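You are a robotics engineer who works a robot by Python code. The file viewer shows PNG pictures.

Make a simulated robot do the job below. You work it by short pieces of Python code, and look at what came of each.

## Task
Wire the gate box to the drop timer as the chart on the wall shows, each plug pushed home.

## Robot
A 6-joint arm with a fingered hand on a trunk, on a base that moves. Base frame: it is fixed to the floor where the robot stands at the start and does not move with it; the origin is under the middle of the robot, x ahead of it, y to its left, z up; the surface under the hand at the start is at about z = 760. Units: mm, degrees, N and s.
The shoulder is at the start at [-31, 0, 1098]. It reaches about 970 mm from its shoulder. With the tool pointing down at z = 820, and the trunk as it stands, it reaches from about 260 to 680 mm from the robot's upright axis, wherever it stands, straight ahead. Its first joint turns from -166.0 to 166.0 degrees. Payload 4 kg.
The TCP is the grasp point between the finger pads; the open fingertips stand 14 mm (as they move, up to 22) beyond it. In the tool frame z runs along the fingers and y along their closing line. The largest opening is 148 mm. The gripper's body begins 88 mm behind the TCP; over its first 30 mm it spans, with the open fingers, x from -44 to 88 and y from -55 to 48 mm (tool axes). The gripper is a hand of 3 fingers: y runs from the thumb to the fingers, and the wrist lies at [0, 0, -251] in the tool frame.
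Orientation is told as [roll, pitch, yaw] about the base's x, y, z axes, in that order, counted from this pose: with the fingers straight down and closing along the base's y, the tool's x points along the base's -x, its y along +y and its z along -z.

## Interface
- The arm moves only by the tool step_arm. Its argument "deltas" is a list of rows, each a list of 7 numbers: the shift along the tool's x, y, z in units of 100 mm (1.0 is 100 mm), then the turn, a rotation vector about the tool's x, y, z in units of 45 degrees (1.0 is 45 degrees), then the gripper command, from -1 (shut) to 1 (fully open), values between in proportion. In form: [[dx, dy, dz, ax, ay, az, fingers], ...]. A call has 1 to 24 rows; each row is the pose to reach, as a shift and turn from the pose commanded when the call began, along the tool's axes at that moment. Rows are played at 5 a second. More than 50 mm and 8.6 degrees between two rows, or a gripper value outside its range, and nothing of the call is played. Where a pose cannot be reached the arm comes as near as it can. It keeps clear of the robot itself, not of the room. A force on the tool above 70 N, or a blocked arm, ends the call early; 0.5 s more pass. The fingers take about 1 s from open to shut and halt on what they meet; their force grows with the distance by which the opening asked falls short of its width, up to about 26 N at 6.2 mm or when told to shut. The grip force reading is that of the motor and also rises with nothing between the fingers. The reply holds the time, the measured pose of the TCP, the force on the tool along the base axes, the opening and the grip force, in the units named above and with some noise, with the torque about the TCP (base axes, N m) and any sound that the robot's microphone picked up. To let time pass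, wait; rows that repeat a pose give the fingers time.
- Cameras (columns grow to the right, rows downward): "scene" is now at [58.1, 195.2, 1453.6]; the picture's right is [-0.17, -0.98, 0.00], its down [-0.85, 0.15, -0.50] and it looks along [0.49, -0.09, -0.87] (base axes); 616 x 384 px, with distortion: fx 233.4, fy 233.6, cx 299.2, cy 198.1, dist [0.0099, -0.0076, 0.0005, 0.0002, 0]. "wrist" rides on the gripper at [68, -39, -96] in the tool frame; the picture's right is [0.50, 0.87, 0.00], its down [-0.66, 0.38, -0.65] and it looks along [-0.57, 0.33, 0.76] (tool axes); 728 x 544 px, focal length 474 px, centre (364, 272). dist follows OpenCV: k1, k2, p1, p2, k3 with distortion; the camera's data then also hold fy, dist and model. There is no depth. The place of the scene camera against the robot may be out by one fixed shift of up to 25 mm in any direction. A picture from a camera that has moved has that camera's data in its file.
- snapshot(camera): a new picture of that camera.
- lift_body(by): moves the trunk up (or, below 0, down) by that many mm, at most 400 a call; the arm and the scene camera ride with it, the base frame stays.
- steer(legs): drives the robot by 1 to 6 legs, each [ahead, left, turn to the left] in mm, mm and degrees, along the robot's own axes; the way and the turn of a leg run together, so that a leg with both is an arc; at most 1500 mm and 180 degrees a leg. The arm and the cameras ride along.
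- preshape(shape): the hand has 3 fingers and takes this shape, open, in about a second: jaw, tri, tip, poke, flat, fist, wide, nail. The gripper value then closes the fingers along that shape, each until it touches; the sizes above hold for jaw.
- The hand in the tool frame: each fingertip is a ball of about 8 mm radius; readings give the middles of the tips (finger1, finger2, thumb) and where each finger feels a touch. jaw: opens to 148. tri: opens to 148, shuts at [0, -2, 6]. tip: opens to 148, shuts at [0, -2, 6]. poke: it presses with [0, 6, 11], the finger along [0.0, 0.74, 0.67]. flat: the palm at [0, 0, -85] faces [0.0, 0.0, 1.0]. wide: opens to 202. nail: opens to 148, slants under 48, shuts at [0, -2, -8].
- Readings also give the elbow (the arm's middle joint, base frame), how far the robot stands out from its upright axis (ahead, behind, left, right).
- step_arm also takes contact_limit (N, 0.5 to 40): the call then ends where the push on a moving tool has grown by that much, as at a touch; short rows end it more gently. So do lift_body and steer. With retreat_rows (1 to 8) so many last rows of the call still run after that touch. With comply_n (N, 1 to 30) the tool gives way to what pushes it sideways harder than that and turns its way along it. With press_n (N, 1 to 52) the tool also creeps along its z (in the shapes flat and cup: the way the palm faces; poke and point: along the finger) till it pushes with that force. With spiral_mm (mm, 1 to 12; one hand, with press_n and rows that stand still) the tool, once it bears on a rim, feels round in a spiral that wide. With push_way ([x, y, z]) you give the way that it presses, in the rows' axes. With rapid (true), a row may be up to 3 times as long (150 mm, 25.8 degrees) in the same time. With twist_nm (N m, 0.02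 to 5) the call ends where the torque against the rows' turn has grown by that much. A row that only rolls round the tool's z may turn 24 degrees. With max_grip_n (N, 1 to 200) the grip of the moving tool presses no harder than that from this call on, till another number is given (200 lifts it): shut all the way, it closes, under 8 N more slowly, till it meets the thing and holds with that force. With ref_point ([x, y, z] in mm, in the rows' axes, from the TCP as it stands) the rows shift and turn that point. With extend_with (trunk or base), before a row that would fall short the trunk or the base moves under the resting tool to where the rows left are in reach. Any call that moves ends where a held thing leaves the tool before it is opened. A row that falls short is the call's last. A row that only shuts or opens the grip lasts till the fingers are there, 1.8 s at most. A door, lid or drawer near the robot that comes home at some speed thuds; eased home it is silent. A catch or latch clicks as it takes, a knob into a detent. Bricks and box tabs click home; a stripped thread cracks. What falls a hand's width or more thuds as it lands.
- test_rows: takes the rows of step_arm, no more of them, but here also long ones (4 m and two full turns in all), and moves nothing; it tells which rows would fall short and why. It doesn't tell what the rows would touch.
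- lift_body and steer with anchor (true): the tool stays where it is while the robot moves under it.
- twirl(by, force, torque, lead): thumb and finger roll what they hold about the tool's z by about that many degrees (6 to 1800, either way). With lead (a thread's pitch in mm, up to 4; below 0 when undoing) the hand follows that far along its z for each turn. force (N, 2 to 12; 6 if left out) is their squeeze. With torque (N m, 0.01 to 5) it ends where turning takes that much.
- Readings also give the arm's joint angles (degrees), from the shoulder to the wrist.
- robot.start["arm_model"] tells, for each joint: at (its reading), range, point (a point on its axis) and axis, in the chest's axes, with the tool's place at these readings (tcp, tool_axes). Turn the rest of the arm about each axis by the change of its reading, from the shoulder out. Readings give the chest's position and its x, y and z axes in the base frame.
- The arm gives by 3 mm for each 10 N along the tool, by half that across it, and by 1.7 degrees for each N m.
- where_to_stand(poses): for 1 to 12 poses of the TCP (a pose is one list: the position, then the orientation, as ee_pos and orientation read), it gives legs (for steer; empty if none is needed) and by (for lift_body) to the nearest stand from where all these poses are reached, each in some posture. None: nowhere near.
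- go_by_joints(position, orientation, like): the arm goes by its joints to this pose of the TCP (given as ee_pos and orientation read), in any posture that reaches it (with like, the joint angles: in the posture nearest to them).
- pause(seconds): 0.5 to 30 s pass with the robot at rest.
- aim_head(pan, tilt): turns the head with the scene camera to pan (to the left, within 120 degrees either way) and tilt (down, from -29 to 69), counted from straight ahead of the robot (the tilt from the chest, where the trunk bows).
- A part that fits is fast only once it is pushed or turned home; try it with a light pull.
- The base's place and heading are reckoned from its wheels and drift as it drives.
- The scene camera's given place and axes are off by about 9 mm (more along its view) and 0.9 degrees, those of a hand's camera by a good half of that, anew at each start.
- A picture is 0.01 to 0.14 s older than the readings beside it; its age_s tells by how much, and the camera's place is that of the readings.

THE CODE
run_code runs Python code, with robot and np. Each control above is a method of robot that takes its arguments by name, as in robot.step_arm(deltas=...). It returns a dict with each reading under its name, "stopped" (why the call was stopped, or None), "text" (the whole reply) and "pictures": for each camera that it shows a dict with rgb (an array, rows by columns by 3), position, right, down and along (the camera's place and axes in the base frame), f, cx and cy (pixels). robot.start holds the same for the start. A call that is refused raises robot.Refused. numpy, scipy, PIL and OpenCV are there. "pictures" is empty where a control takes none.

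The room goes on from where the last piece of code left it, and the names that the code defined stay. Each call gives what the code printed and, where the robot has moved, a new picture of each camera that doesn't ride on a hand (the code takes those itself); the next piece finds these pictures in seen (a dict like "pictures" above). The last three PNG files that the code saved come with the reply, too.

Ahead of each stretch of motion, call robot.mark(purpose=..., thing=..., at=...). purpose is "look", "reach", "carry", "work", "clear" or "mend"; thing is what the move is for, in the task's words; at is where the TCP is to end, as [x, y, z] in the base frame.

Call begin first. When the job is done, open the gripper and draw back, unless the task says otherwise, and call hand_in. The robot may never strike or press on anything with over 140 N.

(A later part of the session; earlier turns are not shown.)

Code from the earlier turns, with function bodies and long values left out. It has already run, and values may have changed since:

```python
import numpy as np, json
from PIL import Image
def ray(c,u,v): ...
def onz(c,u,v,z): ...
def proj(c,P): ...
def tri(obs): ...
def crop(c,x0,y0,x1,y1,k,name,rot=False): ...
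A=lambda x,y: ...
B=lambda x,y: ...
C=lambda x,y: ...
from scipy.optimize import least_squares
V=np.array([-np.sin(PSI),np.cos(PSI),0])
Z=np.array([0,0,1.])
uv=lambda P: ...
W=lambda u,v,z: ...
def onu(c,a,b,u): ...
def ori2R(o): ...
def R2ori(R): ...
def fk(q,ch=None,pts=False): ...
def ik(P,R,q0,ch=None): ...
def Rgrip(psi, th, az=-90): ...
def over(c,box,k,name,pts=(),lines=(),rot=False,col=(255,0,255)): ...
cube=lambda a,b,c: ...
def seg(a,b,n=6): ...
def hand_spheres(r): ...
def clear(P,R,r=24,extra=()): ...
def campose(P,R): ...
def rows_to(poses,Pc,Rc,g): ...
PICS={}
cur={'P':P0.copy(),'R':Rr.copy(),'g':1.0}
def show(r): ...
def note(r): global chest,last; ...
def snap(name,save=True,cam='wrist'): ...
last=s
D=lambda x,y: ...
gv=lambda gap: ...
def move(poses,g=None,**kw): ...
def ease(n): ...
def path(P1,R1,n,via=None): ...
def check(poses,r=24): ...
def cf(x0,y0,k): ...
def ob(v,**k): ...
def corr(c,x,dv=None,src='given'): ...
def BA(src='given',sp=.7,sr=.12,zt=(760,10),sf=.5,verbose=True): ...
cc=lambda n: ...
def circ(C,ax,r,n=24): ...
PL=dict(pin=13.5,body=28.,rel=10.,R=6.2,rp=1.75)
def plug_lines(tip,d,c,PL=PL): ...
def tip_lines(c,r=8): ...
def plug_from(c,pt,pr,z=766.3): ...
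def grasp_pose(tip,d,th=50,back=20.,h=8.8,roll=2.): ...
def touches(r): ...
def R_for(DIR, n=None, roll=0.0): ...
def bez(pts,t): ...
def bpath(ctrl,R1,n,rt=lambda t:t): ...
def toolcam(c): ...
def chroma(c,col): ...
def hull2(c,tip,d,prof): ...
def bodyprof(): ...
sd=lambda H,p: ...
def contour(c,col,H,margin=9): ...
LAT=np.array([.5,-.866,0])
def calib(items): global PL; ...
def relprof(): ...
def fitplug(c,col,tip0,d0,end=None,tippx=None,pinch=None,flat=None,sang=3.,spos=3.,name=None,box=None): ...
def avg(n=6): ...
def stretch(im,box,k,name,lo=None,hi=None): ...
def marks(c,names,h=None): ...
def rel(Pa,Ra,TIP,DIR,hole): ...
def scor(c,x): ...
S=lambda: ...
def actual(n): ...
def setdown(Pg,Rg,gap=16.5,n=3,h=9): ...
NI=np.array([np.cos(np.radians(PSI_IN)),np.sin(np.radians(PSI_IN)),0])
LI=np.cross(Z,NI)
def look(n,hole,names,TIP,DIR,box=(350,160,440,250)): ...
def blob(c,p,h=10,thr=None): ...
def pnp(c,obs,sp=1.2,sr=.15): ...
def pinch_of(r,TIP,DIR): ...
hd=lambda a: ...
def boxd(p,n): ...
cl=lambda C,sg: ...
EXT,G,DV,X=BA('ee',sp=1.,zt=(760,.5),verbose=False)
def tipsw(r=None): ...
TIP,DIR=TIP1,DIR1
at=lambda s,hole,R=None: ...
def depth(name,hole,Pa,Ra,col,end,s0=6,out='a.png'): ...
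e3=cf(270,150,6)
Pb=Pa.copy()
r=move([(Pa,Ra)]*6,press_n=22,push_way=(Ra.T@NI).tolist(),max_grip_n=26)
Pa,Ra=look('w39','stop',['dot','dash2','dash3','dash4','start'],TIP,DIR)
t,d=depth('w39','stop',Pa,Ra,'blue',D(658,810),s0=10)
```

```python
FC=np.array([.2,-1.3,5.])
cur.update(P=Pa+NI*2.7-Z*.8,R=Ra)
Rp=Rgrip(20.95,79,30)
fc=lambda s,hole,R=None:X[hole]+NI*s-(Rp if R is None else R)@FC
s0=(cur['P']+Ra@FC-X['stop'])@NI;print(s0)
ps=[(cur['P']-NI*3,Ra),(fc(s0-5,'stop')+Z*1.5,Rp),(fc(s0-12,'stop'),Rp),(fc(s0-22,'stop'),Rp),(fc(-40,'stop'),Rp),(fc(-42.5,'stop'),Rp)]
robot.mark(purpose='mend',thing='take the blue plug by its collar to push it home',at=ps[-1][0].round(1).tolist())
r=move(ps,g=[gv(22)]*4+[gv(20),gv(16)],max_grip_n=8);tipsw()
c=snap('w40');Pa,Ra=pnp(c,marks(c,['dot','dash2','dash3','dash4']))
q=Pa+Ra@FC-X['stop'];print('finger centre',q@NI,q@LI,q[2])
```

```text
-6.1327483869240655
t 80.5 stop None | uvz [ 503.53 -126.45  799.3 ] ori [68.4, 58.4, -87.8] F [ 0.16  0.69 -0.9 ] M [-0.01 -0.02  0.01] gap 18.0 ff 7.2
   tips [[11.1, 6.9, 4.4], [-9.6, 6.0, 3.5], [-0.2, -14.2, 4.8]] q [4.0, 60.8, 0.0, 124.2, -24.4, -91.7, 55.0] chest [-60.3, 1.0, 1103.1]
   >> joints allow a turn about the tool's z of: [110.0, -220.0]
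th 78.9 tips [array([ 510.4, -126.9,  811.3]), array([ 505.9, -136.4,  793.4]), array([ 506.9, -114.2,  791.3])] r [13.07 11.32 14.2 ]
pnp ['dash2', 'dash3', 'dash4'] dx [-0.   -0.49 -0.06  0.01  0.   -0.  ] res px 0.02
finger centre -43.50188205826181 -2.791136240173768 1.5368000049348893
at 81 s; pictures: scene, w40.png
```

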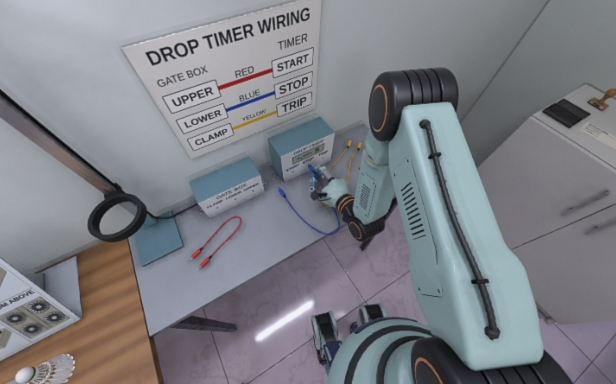

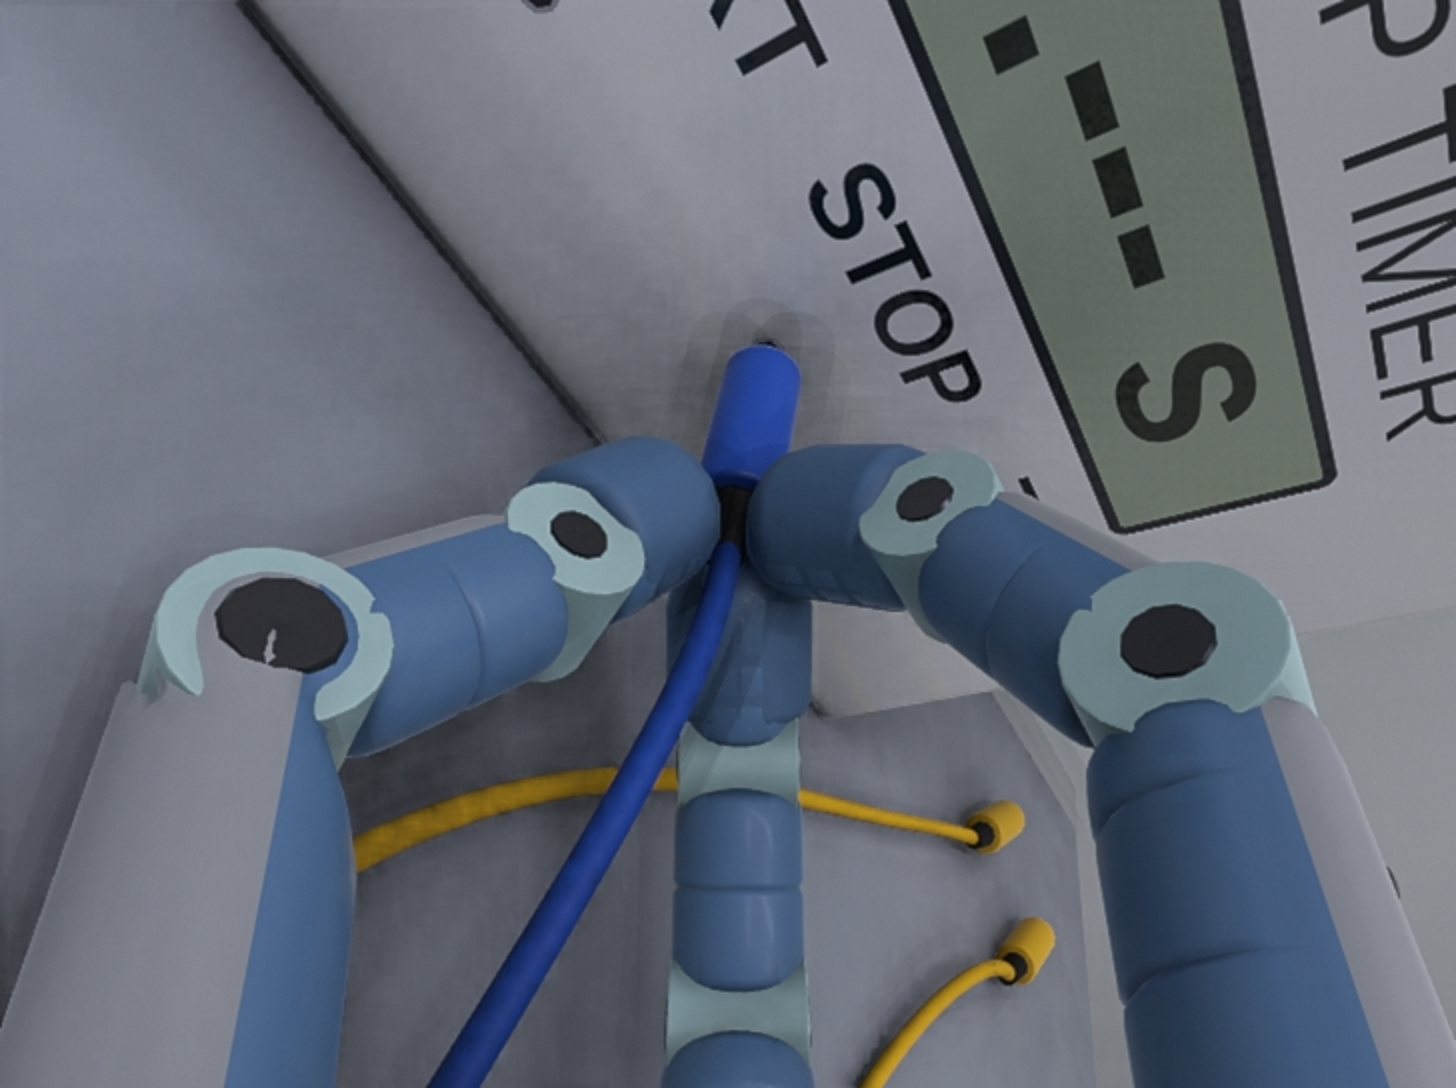

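```python
c=snap('w41',save=False);m=marks(c,['dash2','dash3','dash4']);m['dot']=blob(c,D(1011,46),20);print(m)
Pa,Ra=pnp(c,m);q=Pa+Ra@FC-X['stop'];print('finger centre',q@NI,q@LI,q[2])
t,d=depth('w41','stop',Pa,Ra,'blue',D(730,548),s0=6)
```

```text
{'dash2': array([545.62,  50.12]), 'dash3': array([558.43,  90.84]), 'dash4': array([570.08, 127.88]), 'dot': array([505.12,  22.18])}
pnp ['dash2', 'dash3', 'dash4', 'dot'] dx [ 0.09 -0.49 -0.06  0.01  0.   -0.01] res px 0.05
finger centre -43.41861117901891 -2.825855811590405 1.5381496769739442
depth 8.2 yaw 2.6 pitch -0.5 n 192 rms 0.49
at 81 s; pictures: a.png
```

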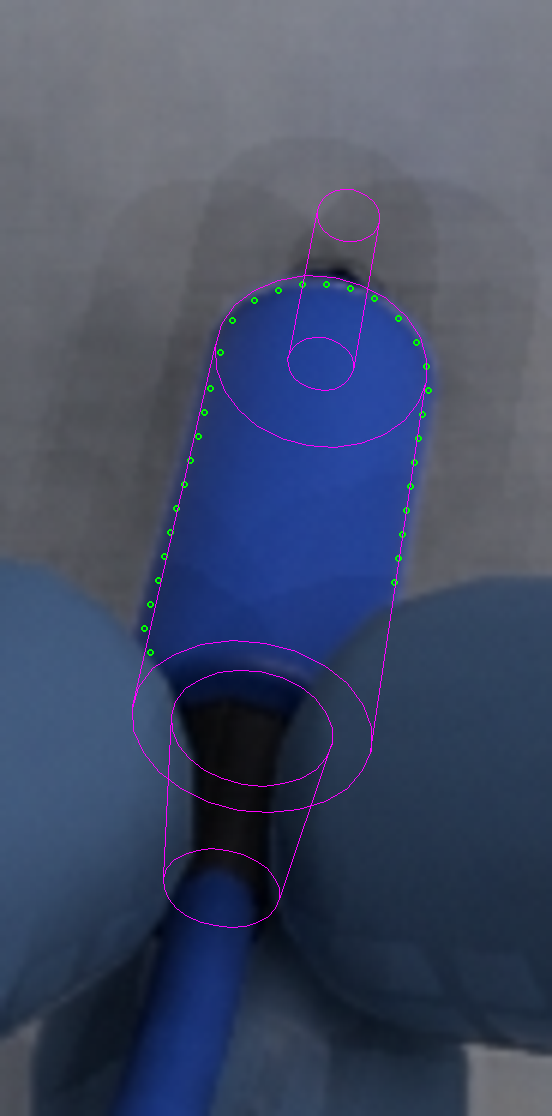

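```python
cur.update(P=Pa,R=Ra)
robot.mark(purpose='work',thing='push the blue plug home in STOP',at=fc(-31,'stop').round(1).tolist())
r=move([(fc(-42,'stop')-LI*.4,Rp),(fc(-41,'stop')-LI*.4,Rp),(fc(-41,'stop')-LI*.4,Rp)],g=-1,max_grip_n=9);tipsw()
c=snap('w42');Pa,Ra=pnp(c,marks(c,['dash2','dash3','dash4']));q=Pa+Ra@FC-X['stop'];print('finger centre',q@NI,q@LI,q[2])
```

```text
t 81.6 stop None | uvz [ 506.26 -123.53  799.1 ] ori [69.6, 58.4, -86.8] F [-4.84 -0.61  3.3 ] M [ 0.03 -0.1  -0.01] gap 13.1 ff 9.0
   tips [[7.9, 6.2, 3.7], [-5.4, 2.8, 3.1], [-0.2, -12.0, 3.6]] q [3.5, 61.3, 0.0, 123.9, -24.0, -92.5, 54.7] chest [-61.6, -0.4, 1103.0]
   >> touch: [[6.5, 2.5, 12.6], [-0.6, -1.1, 2.9], [0.8, -6.0, 4.1]]
   >> joints allow a turn about the tool's z of: [110.0, -220.0]
th 79.5 tips [array([ 511.7, -125. ,  808.2]), array([ 508.7, -128.7,  795.3]), array([ 508.7, -113.2,  792.4])] r [10.04  6.08 12.  ]
  touch f1 [ 8.2  2.5 -4.6]
  touch f2 [0.2 5.8 2.2]
  touch th [ 1.2 -4.7  3.7]
pnp ['dash2', 'dash3', 'dash4'] dx [-1.16 -1.8  -0.86  0.02 -0.01 -0.03] res px 0.2
finger centre -42.31035510365634 -0.691169312627705 0.5856717399718718
at 82 s; pictures: scene, w42.png
```

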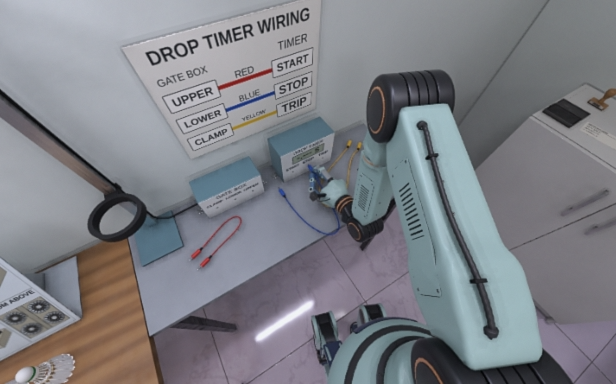

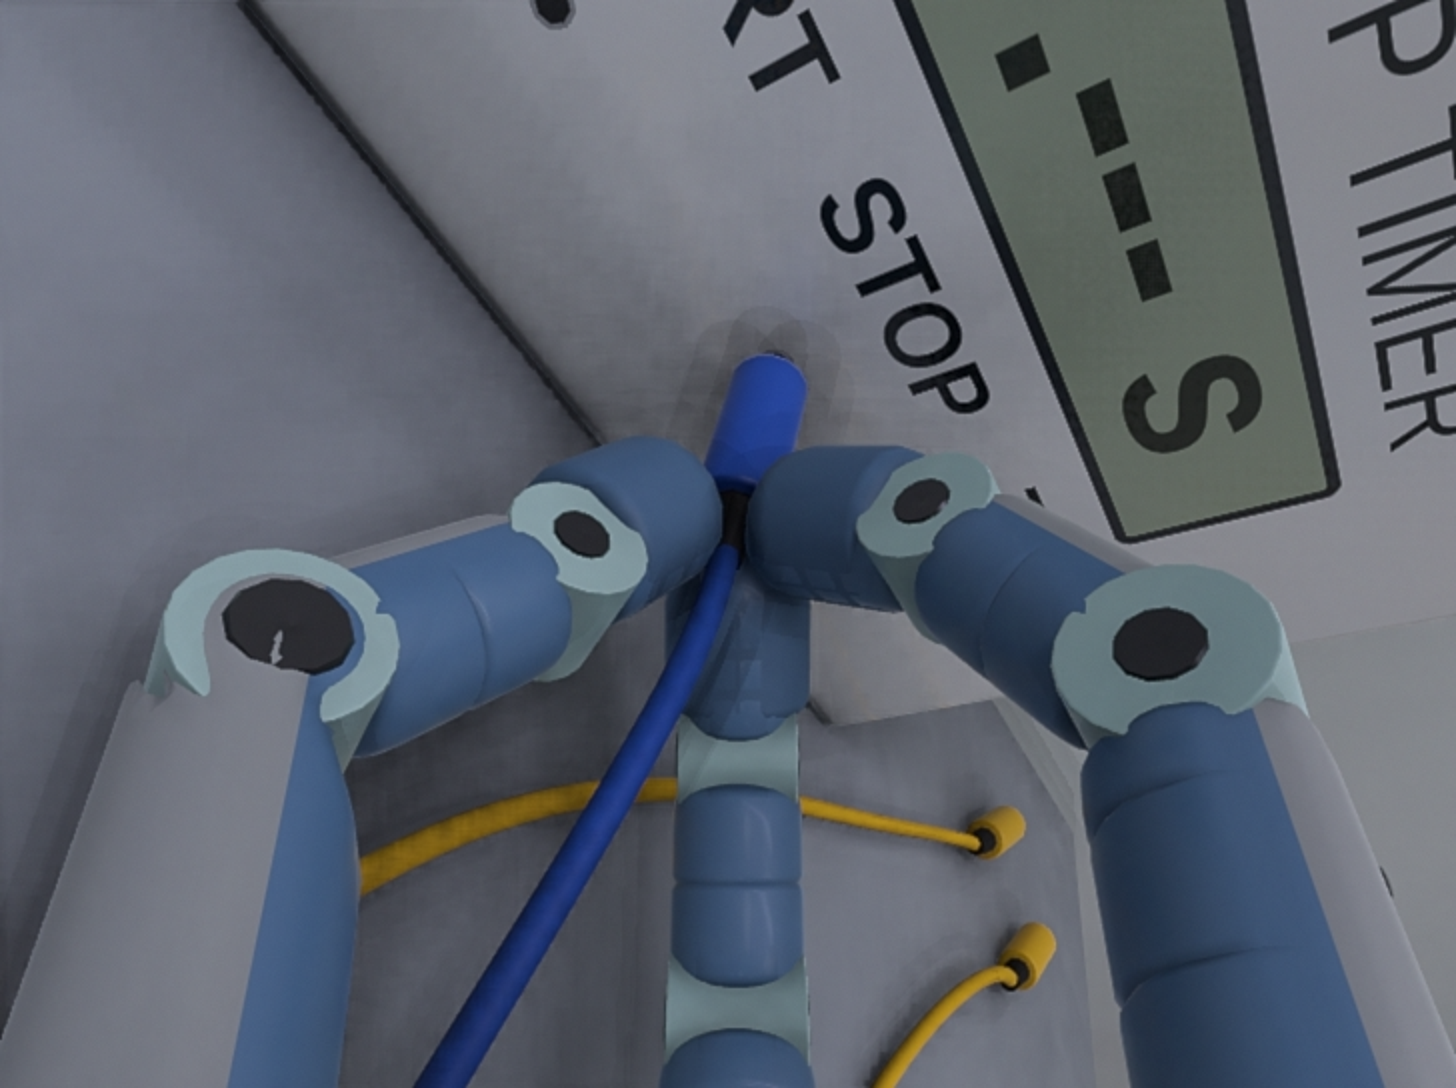

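```python
cur.update(P=Pa,R=Ra);Pb=Pa.copy()
r=move([(Pa+Z*1.2,Ra)]*7,press_n=25,push_way=(Ra.T@NI).tolist(),max_grip_n=11);tipsw();print('F along',np.array(r['contact_force'])@NI,r['text'][-100:])
c=snap('w43');Pa,Ra=pnp(c,marks(c,['dash2','dash3','dash4','dot']));q=Pa+Ra@FC-X['stop'];print('finger centre',q@NI,q@LI,q[2])
```

```text
t 83.2 stop None | uvz [ 513.09 -123.58  800.7 ] ori [69.8, 58.5, -86.7] F [-23.38  -1.2    5.1 ] M [ 0.01 -0.17  0.05] gap 11.8 ff 10.7
   tips [[6.9, 5.7, 2.5], [-5.4, 2.8, 3.1], [0.2, -11.3, 3.9]] q [3.0, 61.0, 0.0, 122.9, -23.4, -91.3, 55.4] chest [-62.4, -1.6, 1103.3]
   >> mean force: [-16.22, -6.97, 4.26]
   >> touch: [[6.0, 1.6, 10.9], [-2.0, 0.3, 3.2], [-0.1, -6.4, 3.9]]
   >> joints allow a turn about the tool's z of: [110.0, -220.0]
   >> heard: snap
th 79.6 tips [array([ 517.1, -125.1,  808.9]), array([ 515.5, -128.7,  796.9]), array([ 516. , -113.7,  794.6])] r [ 8.95  6.08 11.3 ]
  touch f1 [ 7.8  3.1 -4.3]
  touch f2 [0.4 3.9 1.7]
  touch th [ 0.4 -4.4  2.1]
F along -23.382060599091616 0.1521], [0.0001, 1.0, 0.0008], [0.1521, -0.0008, 0.9884]]
head pan, tilt: [-10.0, 60.0]
heard: snap
pnp ['dash2', 'dash3', 'dash4', 'dot'] dx [-1.14 -1.03 -0.41  0.01 -0.01 -0.02] res px 0.11
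finger centre -35.180113883207824 -0.02458809946350151 2.6486122974791897
at 83 s; pictures: scene, w43.png
```

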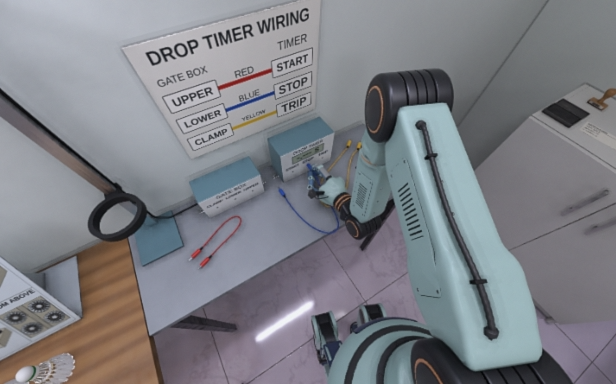

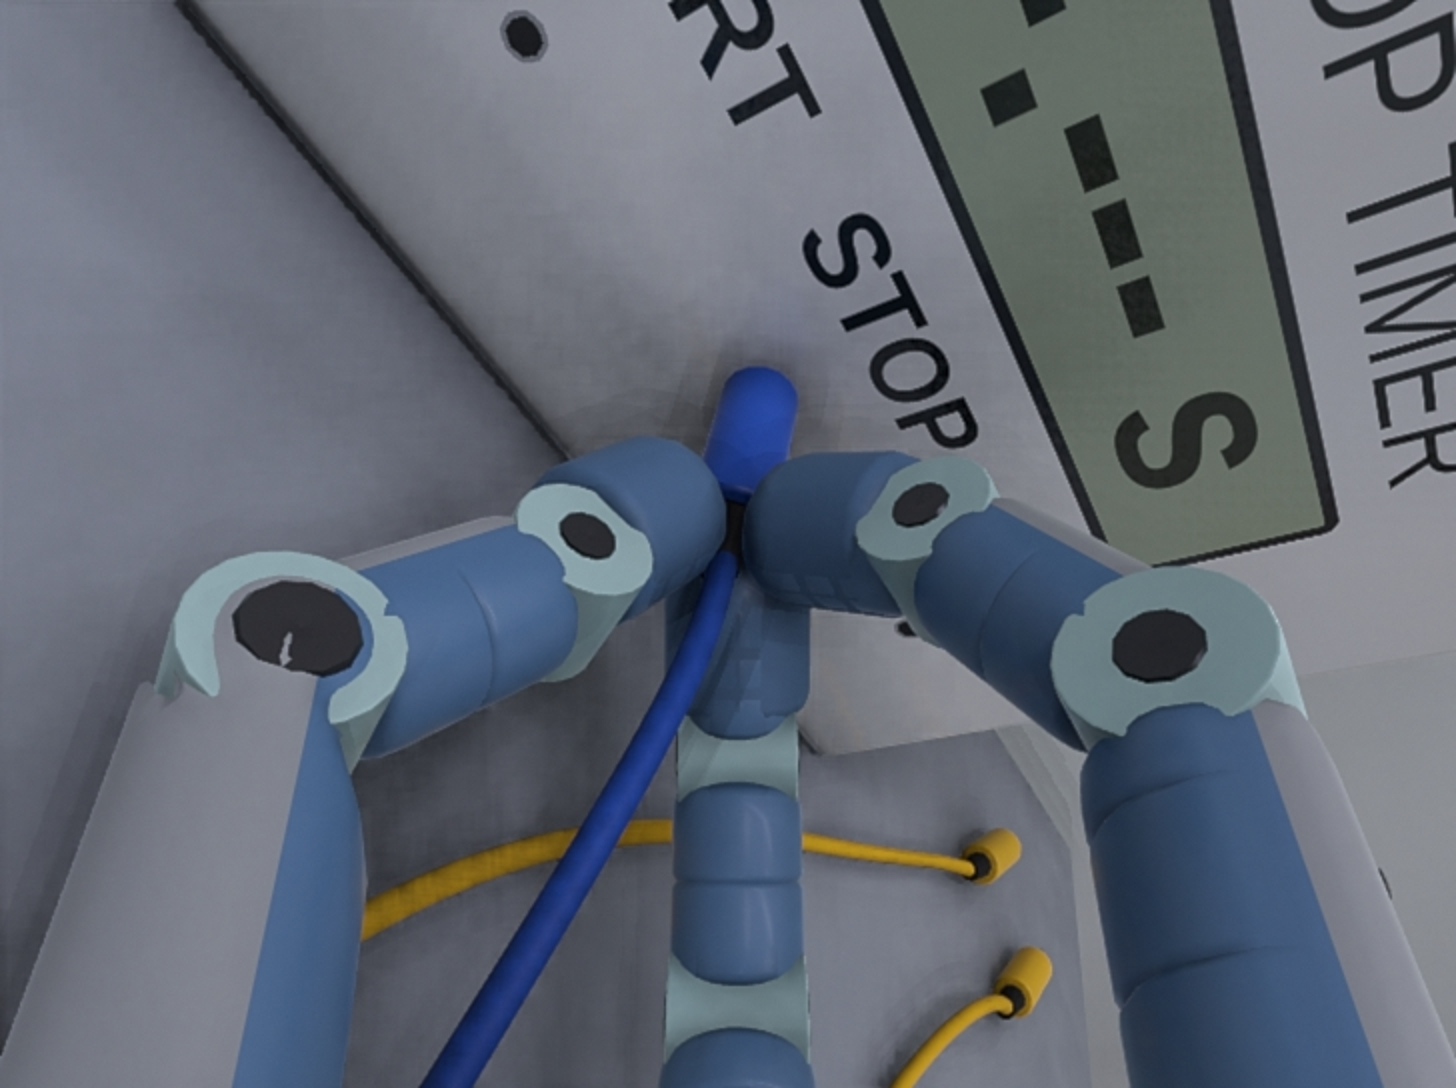

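```python
cur.update(P=Pa+NI*6.5-Z*.8,R=Ra);Pc=cur['P'].copy()
robot.mark(purpose='work',thing='light pull on the blue plug in STOP',at=(Pc-NI*9.5).round(1).tolist())
r=move([(Pc-NI*s_-Z*min(s_/8,1.),Ra) for s_ in(4,8,9.8,9.8)]);tipsw();print('F along',np.array(r['contact_force'])@NI)
c=snap('w44');Pa,Ra=pnp(c,marks(c,['dash2','dash3','dash4','dot']));q=Pa+Ra@FC-X['stop'];print('finger centre',q@NI,q@LI,q[2])
s=snap('s44',cam='scene')
```

```text
t 84.1 stop None | uvz [ 511.33 -123.98  800.2 ] ori [70.1, 58.4, -86.3] F [-4.34 -0.69  4.  ] M [ 0.01 -0.13 -0.04] gap 11.0 ff 11.6
   tips [[7.5, 6.2, 3.9], [-6.2, 4.0, 2.9], [0.2, -11.3, 3.9]] q [3.1, 61.1, 0.0, 123.2, -23.6, -91.9, 55.1] chest [-60.6, -0.4, 1102.3]
   >> touch: [[7.0, 1.1, 12.2], [0.0, 0.1, 3.4], [1.6, -5.0, 4.1]]
   >> joints allow a turn about the tool's z of: [110.0, -220.0]
th 79.7 tips [array([ 516.9, -125.6,  808.9]), array([ 513.6, -130.6,  796.4]), array([ 514.2, -114.1,  794.1])] r [ 9.73  7.38 11.3 ]
  touch f1 [ 7.6  4.1 -4.4]
  touch f2 [1.1 6.5 3.3]
  touch th [ 1.  -4.8  4.3]
F along -4.335409506107524
pnp ['dash2', 'dash3', 'dash4', 'dot'] dx [-0.93 -0.43 -0.74  0.03  0.   -0.02] res px 0.17
finger centre -36.52794046139662 0.06604610521730958 1.8262545051512689
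at 84 s; pictures: scene, w44.png, s44.png
```

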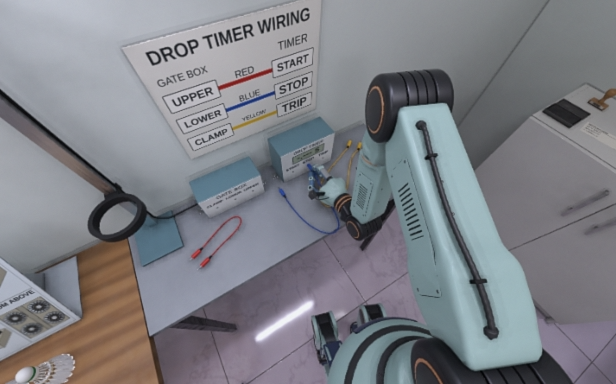

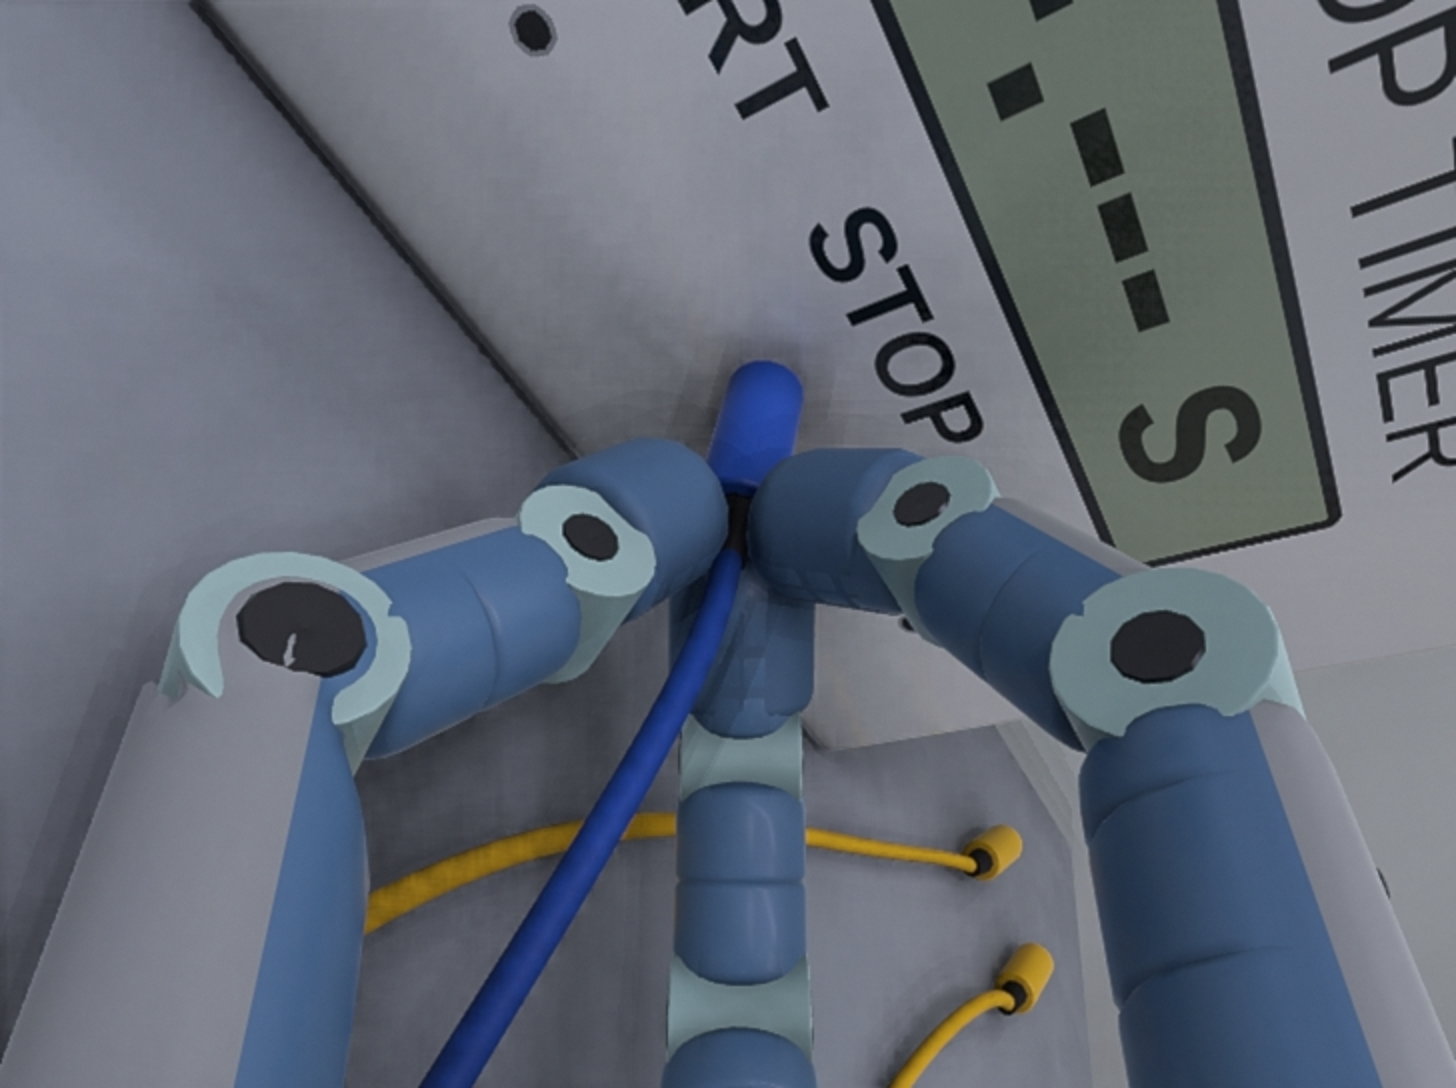

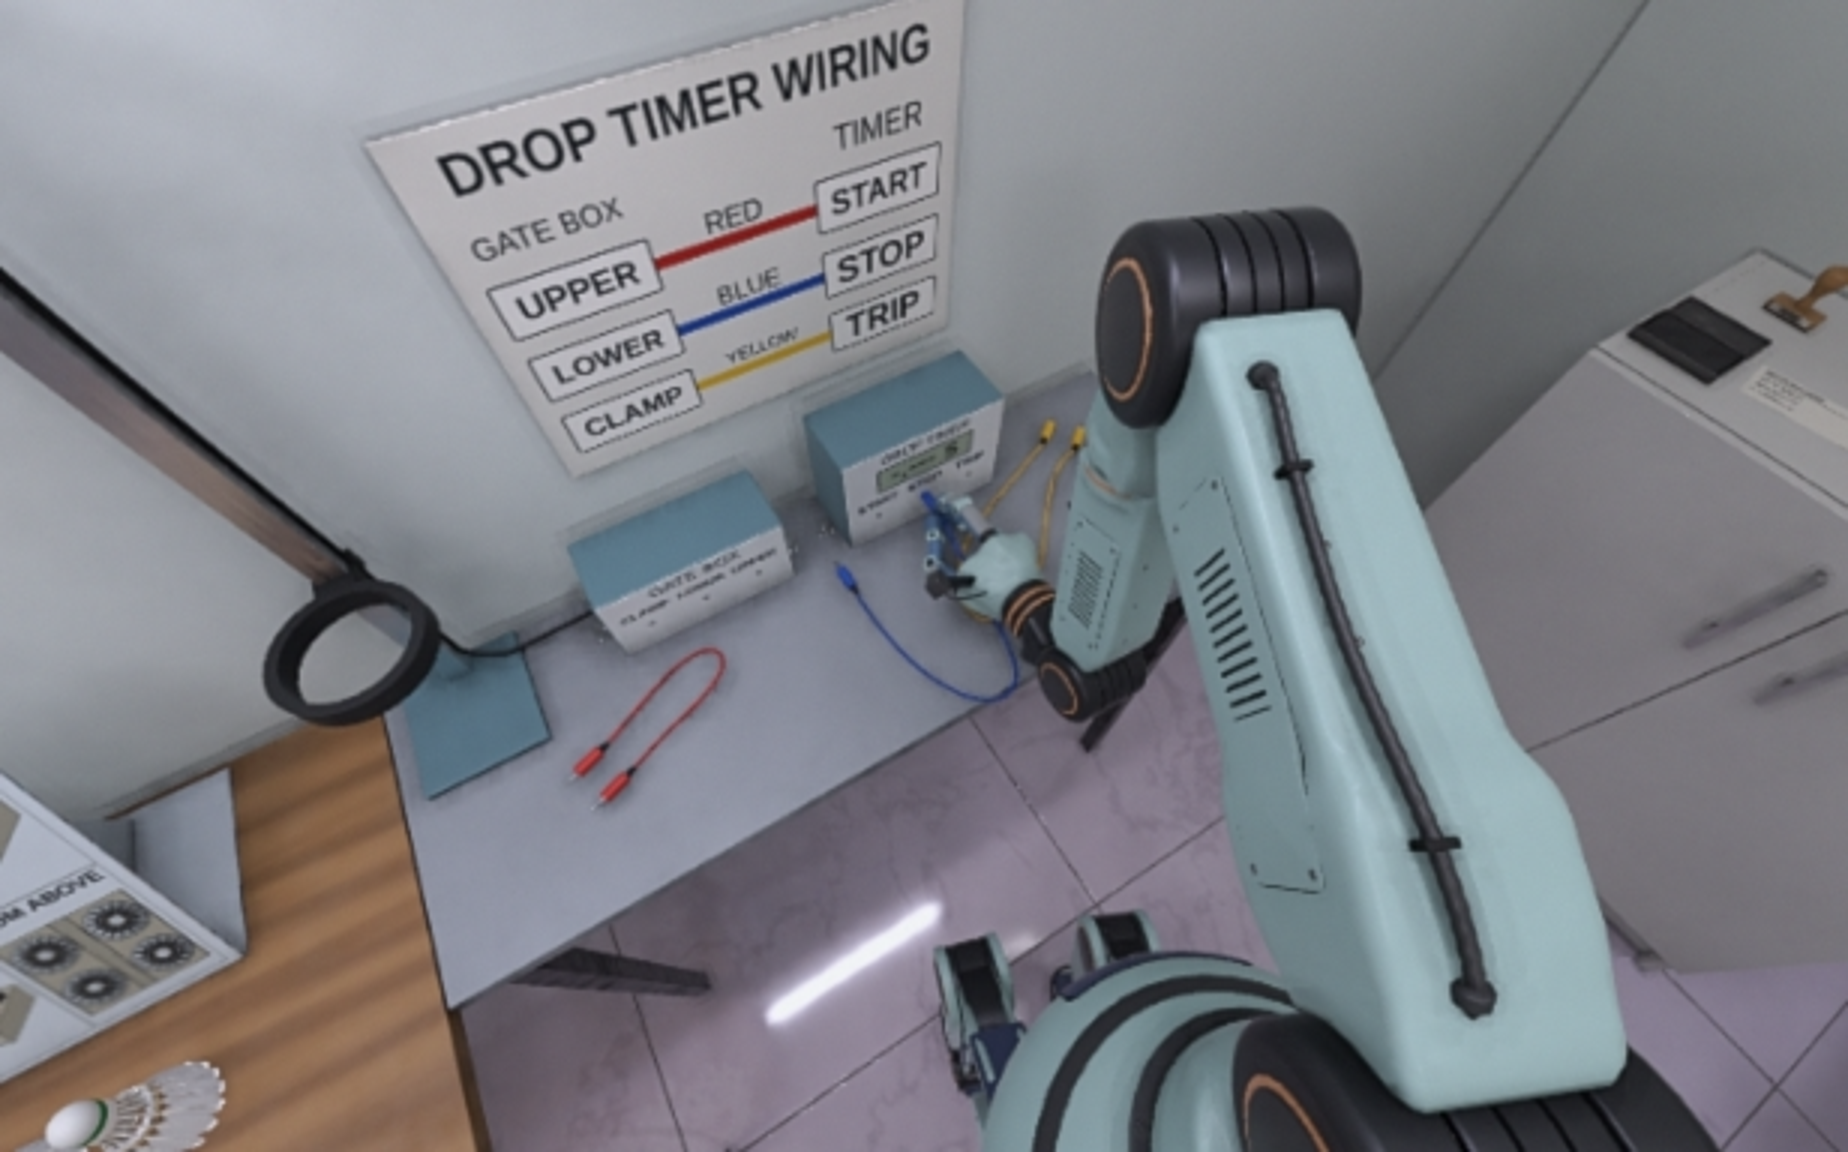

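```python
Pc=cur['P'].copy();Rc_=cur['R']
r=move([(Pc-NI*s_+Z*.8,Rc_) for s_ in(3,4.5,4.5)]);tipsw();Fa=np.array(r['contact_force'])@NI;print('F along',Fa)
c=snap('w45');Pa,Ra=pnp(c,marks(c,['dash2','dash3','dash4','dot']));q=Pa+Ra@FC-X['stop'];print('finger centre',q@NI,q@LI,q[2])
sc=S();a=onz(sc,838/3-.33,564/3-.33,766);b=onz(sc,859/3-.33,596/3-.33,766);print(uv(a),uv(b),np.degrees(np.arctan2(*(a-b)[1::-1])))
```

```text
t 84.8 stop None | uvz [ 510.8  -123.13  801.1 ] ori [69.8, 58.4, -86.6] F [ 2.64 -0.37  1.  ] M [-0.   -0.06 -0.01] gap 10.2 ff 10.9
   tips [[7.5, 6.2, 3.9], [-5.0, 4.0, 2.0], [0.2, -11.3, 3.9]] q [3.3, 61.0, 0.0, 123.5, -23.7, -92.0, 55.0] chest [-61.0, -0.3, 1102.9]
   >> touch: [[6.7, 1.1, 13.5], [-0.9, 0.0, 2.2], [1.3, -4.6, 4.1]]
   >> joints allow a turn about the tool's z of: [110.0, -220.0]
th 79.6 tips [array([ 516.4, -124.8,  809.8]), array([ 512.3, -129.1,  798.4]), array([ 513.7, -113.3,  795. ])] r [ 9.73  6.4  11.3 ]
  touch f1 [ 8.9  4.  -4.9]
  touch f2 [0.5 5.5 1.5]
  touch th [ 1.  -5.3  4.2]
F along 2.642653161970849
pnp ['dash2', 'dash3', 'dash4', 'dot'] dx [-0.85 -1.54 -1.45  0.01  0.   -0.02] res px 0.11
finger centre -37.38529686605521 -0.15624569894327925 2.0044264602315707
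[536.52   0.96 766.  ] [487.3    0.83 766.  ] 21.146638937521065
at 85 s; pictures: scene, w45.png
```

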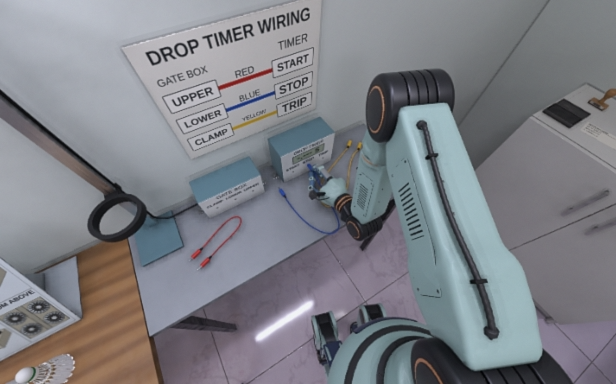

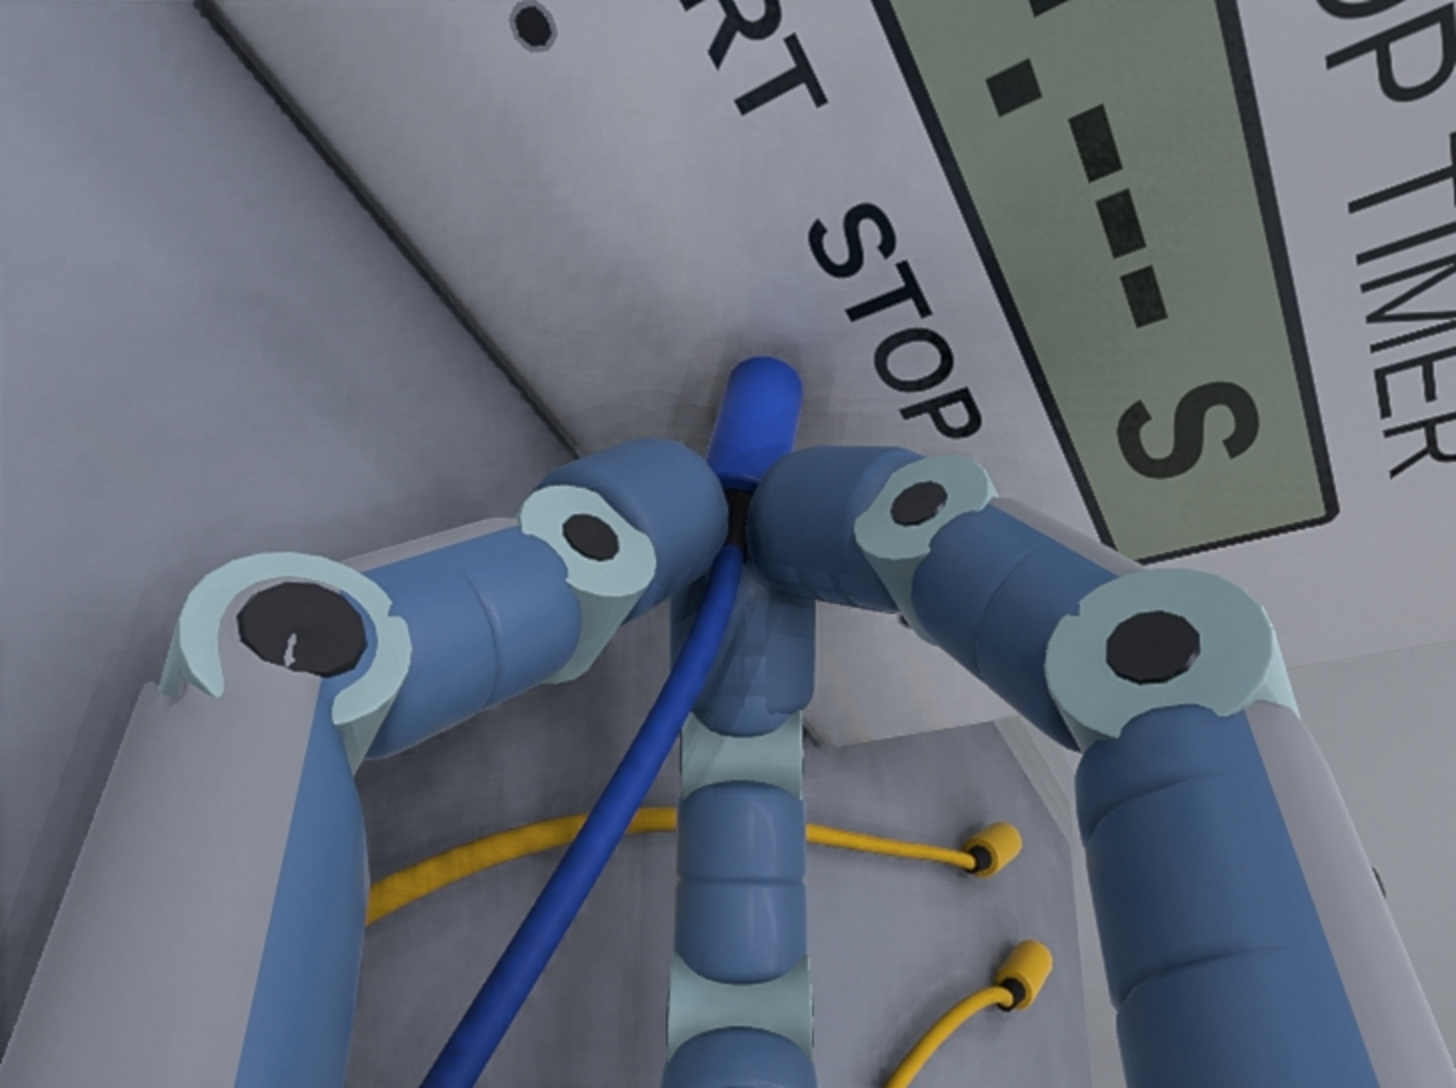

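```python
MID=np.array([-7.14,-4.12,6.])+LAT*1.4
cur.update(P=Pa-NI*1.2,R=Ra);Pc=cur['P'].copy()
tF=W(541,3,766.1);dF=hd(22)
Pg,Rg=grasp_pose(tF,dF,th=50,back=18.5,h=8.8,roll=4)
P1=Pg+Z*24-dF*4
ps=[(Pc,Ra),(Pc-NI*2+Z*3,Ra)]+bpath([Pc-NI*10+Z*45,Pc-NI*12+Z*45+V*45,P1+Z*22-V*20,P1],Rg,11,rt=lambda t:t/.8)
for p,R in ps: print(uv(p+R@MID),round(np.degrees(np.arccos(-R[2,2])),1))
robot.mark(purpose='clear',thing='blue plug in STOP',at=(Pc-NI*8+Z*30).round(1).tolist())
gs=[gv(26)]*6+[gv(22)]*7
robot.mark(purpose='reach',thing='second blue plug',at=Pg.round(1).tolist())
r=move(ps,g=gs,max_grip_n=3);tipsw();c=snap('w46')
```

```text
[ 512.67 -122.88  790.46] 79.6
[ 510.67 -122.88  793.46] 79.6
[ 510.08 -121.87  800.01] 77.4
[ 507.25 -118.11  809.81] 74.5
[ 504.7  -110.54  818.06] 71.0
[502.93 -98.86 823.31] 67.2
[502.28 -83.8  824.83] 63.0
[502.71 -66.94 822.71] 58.8
[503.88 -50.27 817.8 ] 54.8
[505.2  -35.59 811.28] 51.1
[506.64 -23.94 804.32] 50.1
[507.56 -15.65 797.94] 50.1
[507.81 -10.38 792.8 ] 50.1
t 88.5 stop None | uvz [510.78 -12.69 802.9 ] ori [26.5, 43.7, -97.7] F [ 0.52 -0.31 -0.9 ] M [ 0.01  0.01 -0.01] gap 21.4 ff 0.0
   tips [[16.2, 8.0, 6.0], [-15.9, 10.0, 5.8], [-0.2, -18.0, 6.2]] q [-4.8, 41.8, 0.0, 124.6, -44.0, -45.7, 68.6] chest [-61.2, -0.4, 1102.9]
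   >> joints allow a turn about the tool's z of: [100.0, -240.0]
th 49.7 tips [array([525.6,  -6. , 812.8]), array([515.6, -27.9, 791.4]), array([503.5,   1.8, 792.9])] r [18.07 18.78 18.  ]
at 89 s; pictures: scene, w46.png
```

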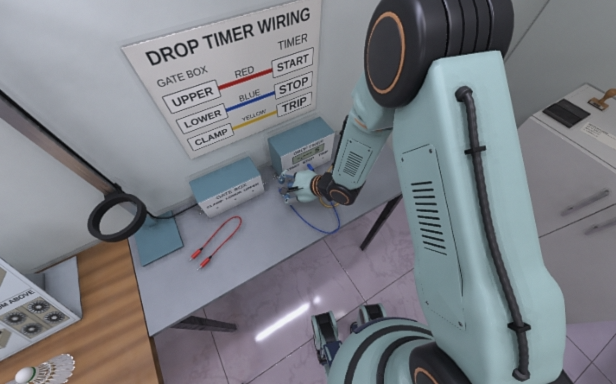

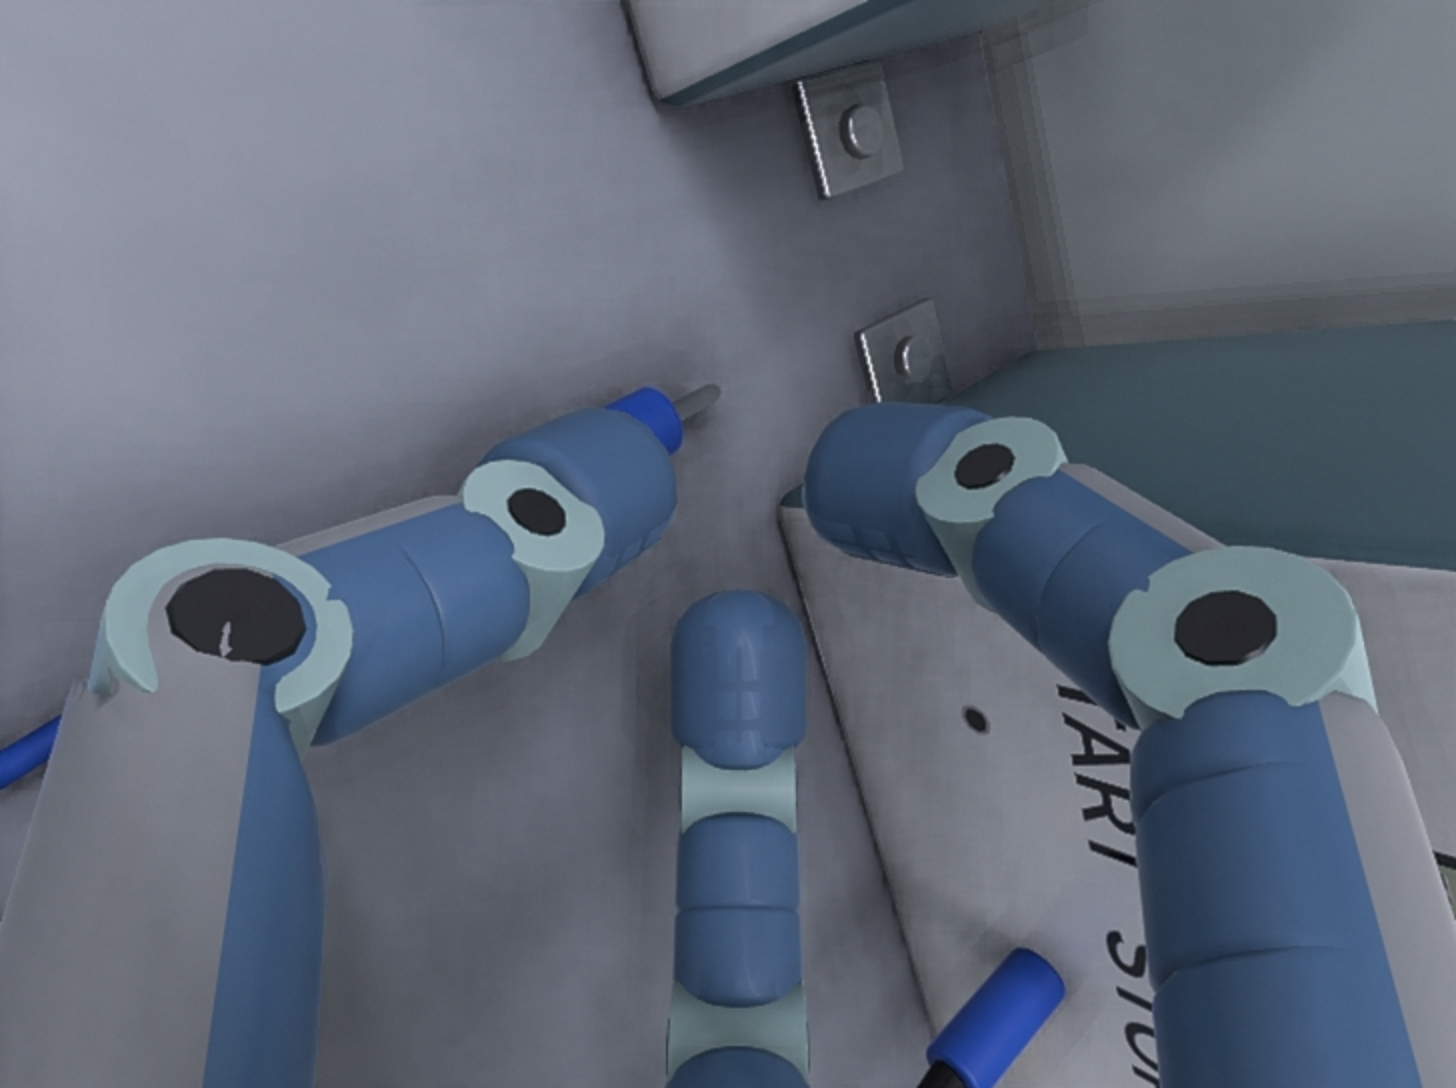

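```python
hb=lambda deg:np.array([np.cos(np.radians(deg)),np.sin(np.radians(deg)),0.])
c=PICS['w46'];Pa,Ra=pnp(c,{'start':blob(c,D(975,720),10),'screw':D(918,357),'tBL':D(782,506)})
k=corr(dict(c,ee=(Pa,Ra)),EXT,None,'ee')
t0=onz(k,*D(716,391),766.1);cd=onz(k,*D(30,750),762.3);print(uv(t0),uv(cd),np.degrees(np.arctan2(*(t0-cd)[1::-1])))
tF,dF=fitplug(k,'blue',t0+hb(21)*.6,hb(21),tippx=D(716,391),flat=766.1,name='a.png');print(uv(tF),np.degrees(np.arctan2(dF[1],dF[0])))
over(k,(420,440,560,544),8,'b.png',[],plug_lines(X['stop']+NI*13.3,NI,k))
```

```text
pnp ['start', 'screw', 'tBL'] dx [-0.1  -1.56 -0.46  0.03  0.03  0.13] res px 0.84
[541.23   2.27 766.1 ] [435.02  -2.57 762.3 ] 23.608637884252072
fit n 88 rms 0.26 mean -0.04 dx [ 0.57 -0.56  0.   -1.18 -0.17]
[542.15   2.22 766.1 ] 22.192263203324966
at 89 s; pictures: a.png, b.png
```

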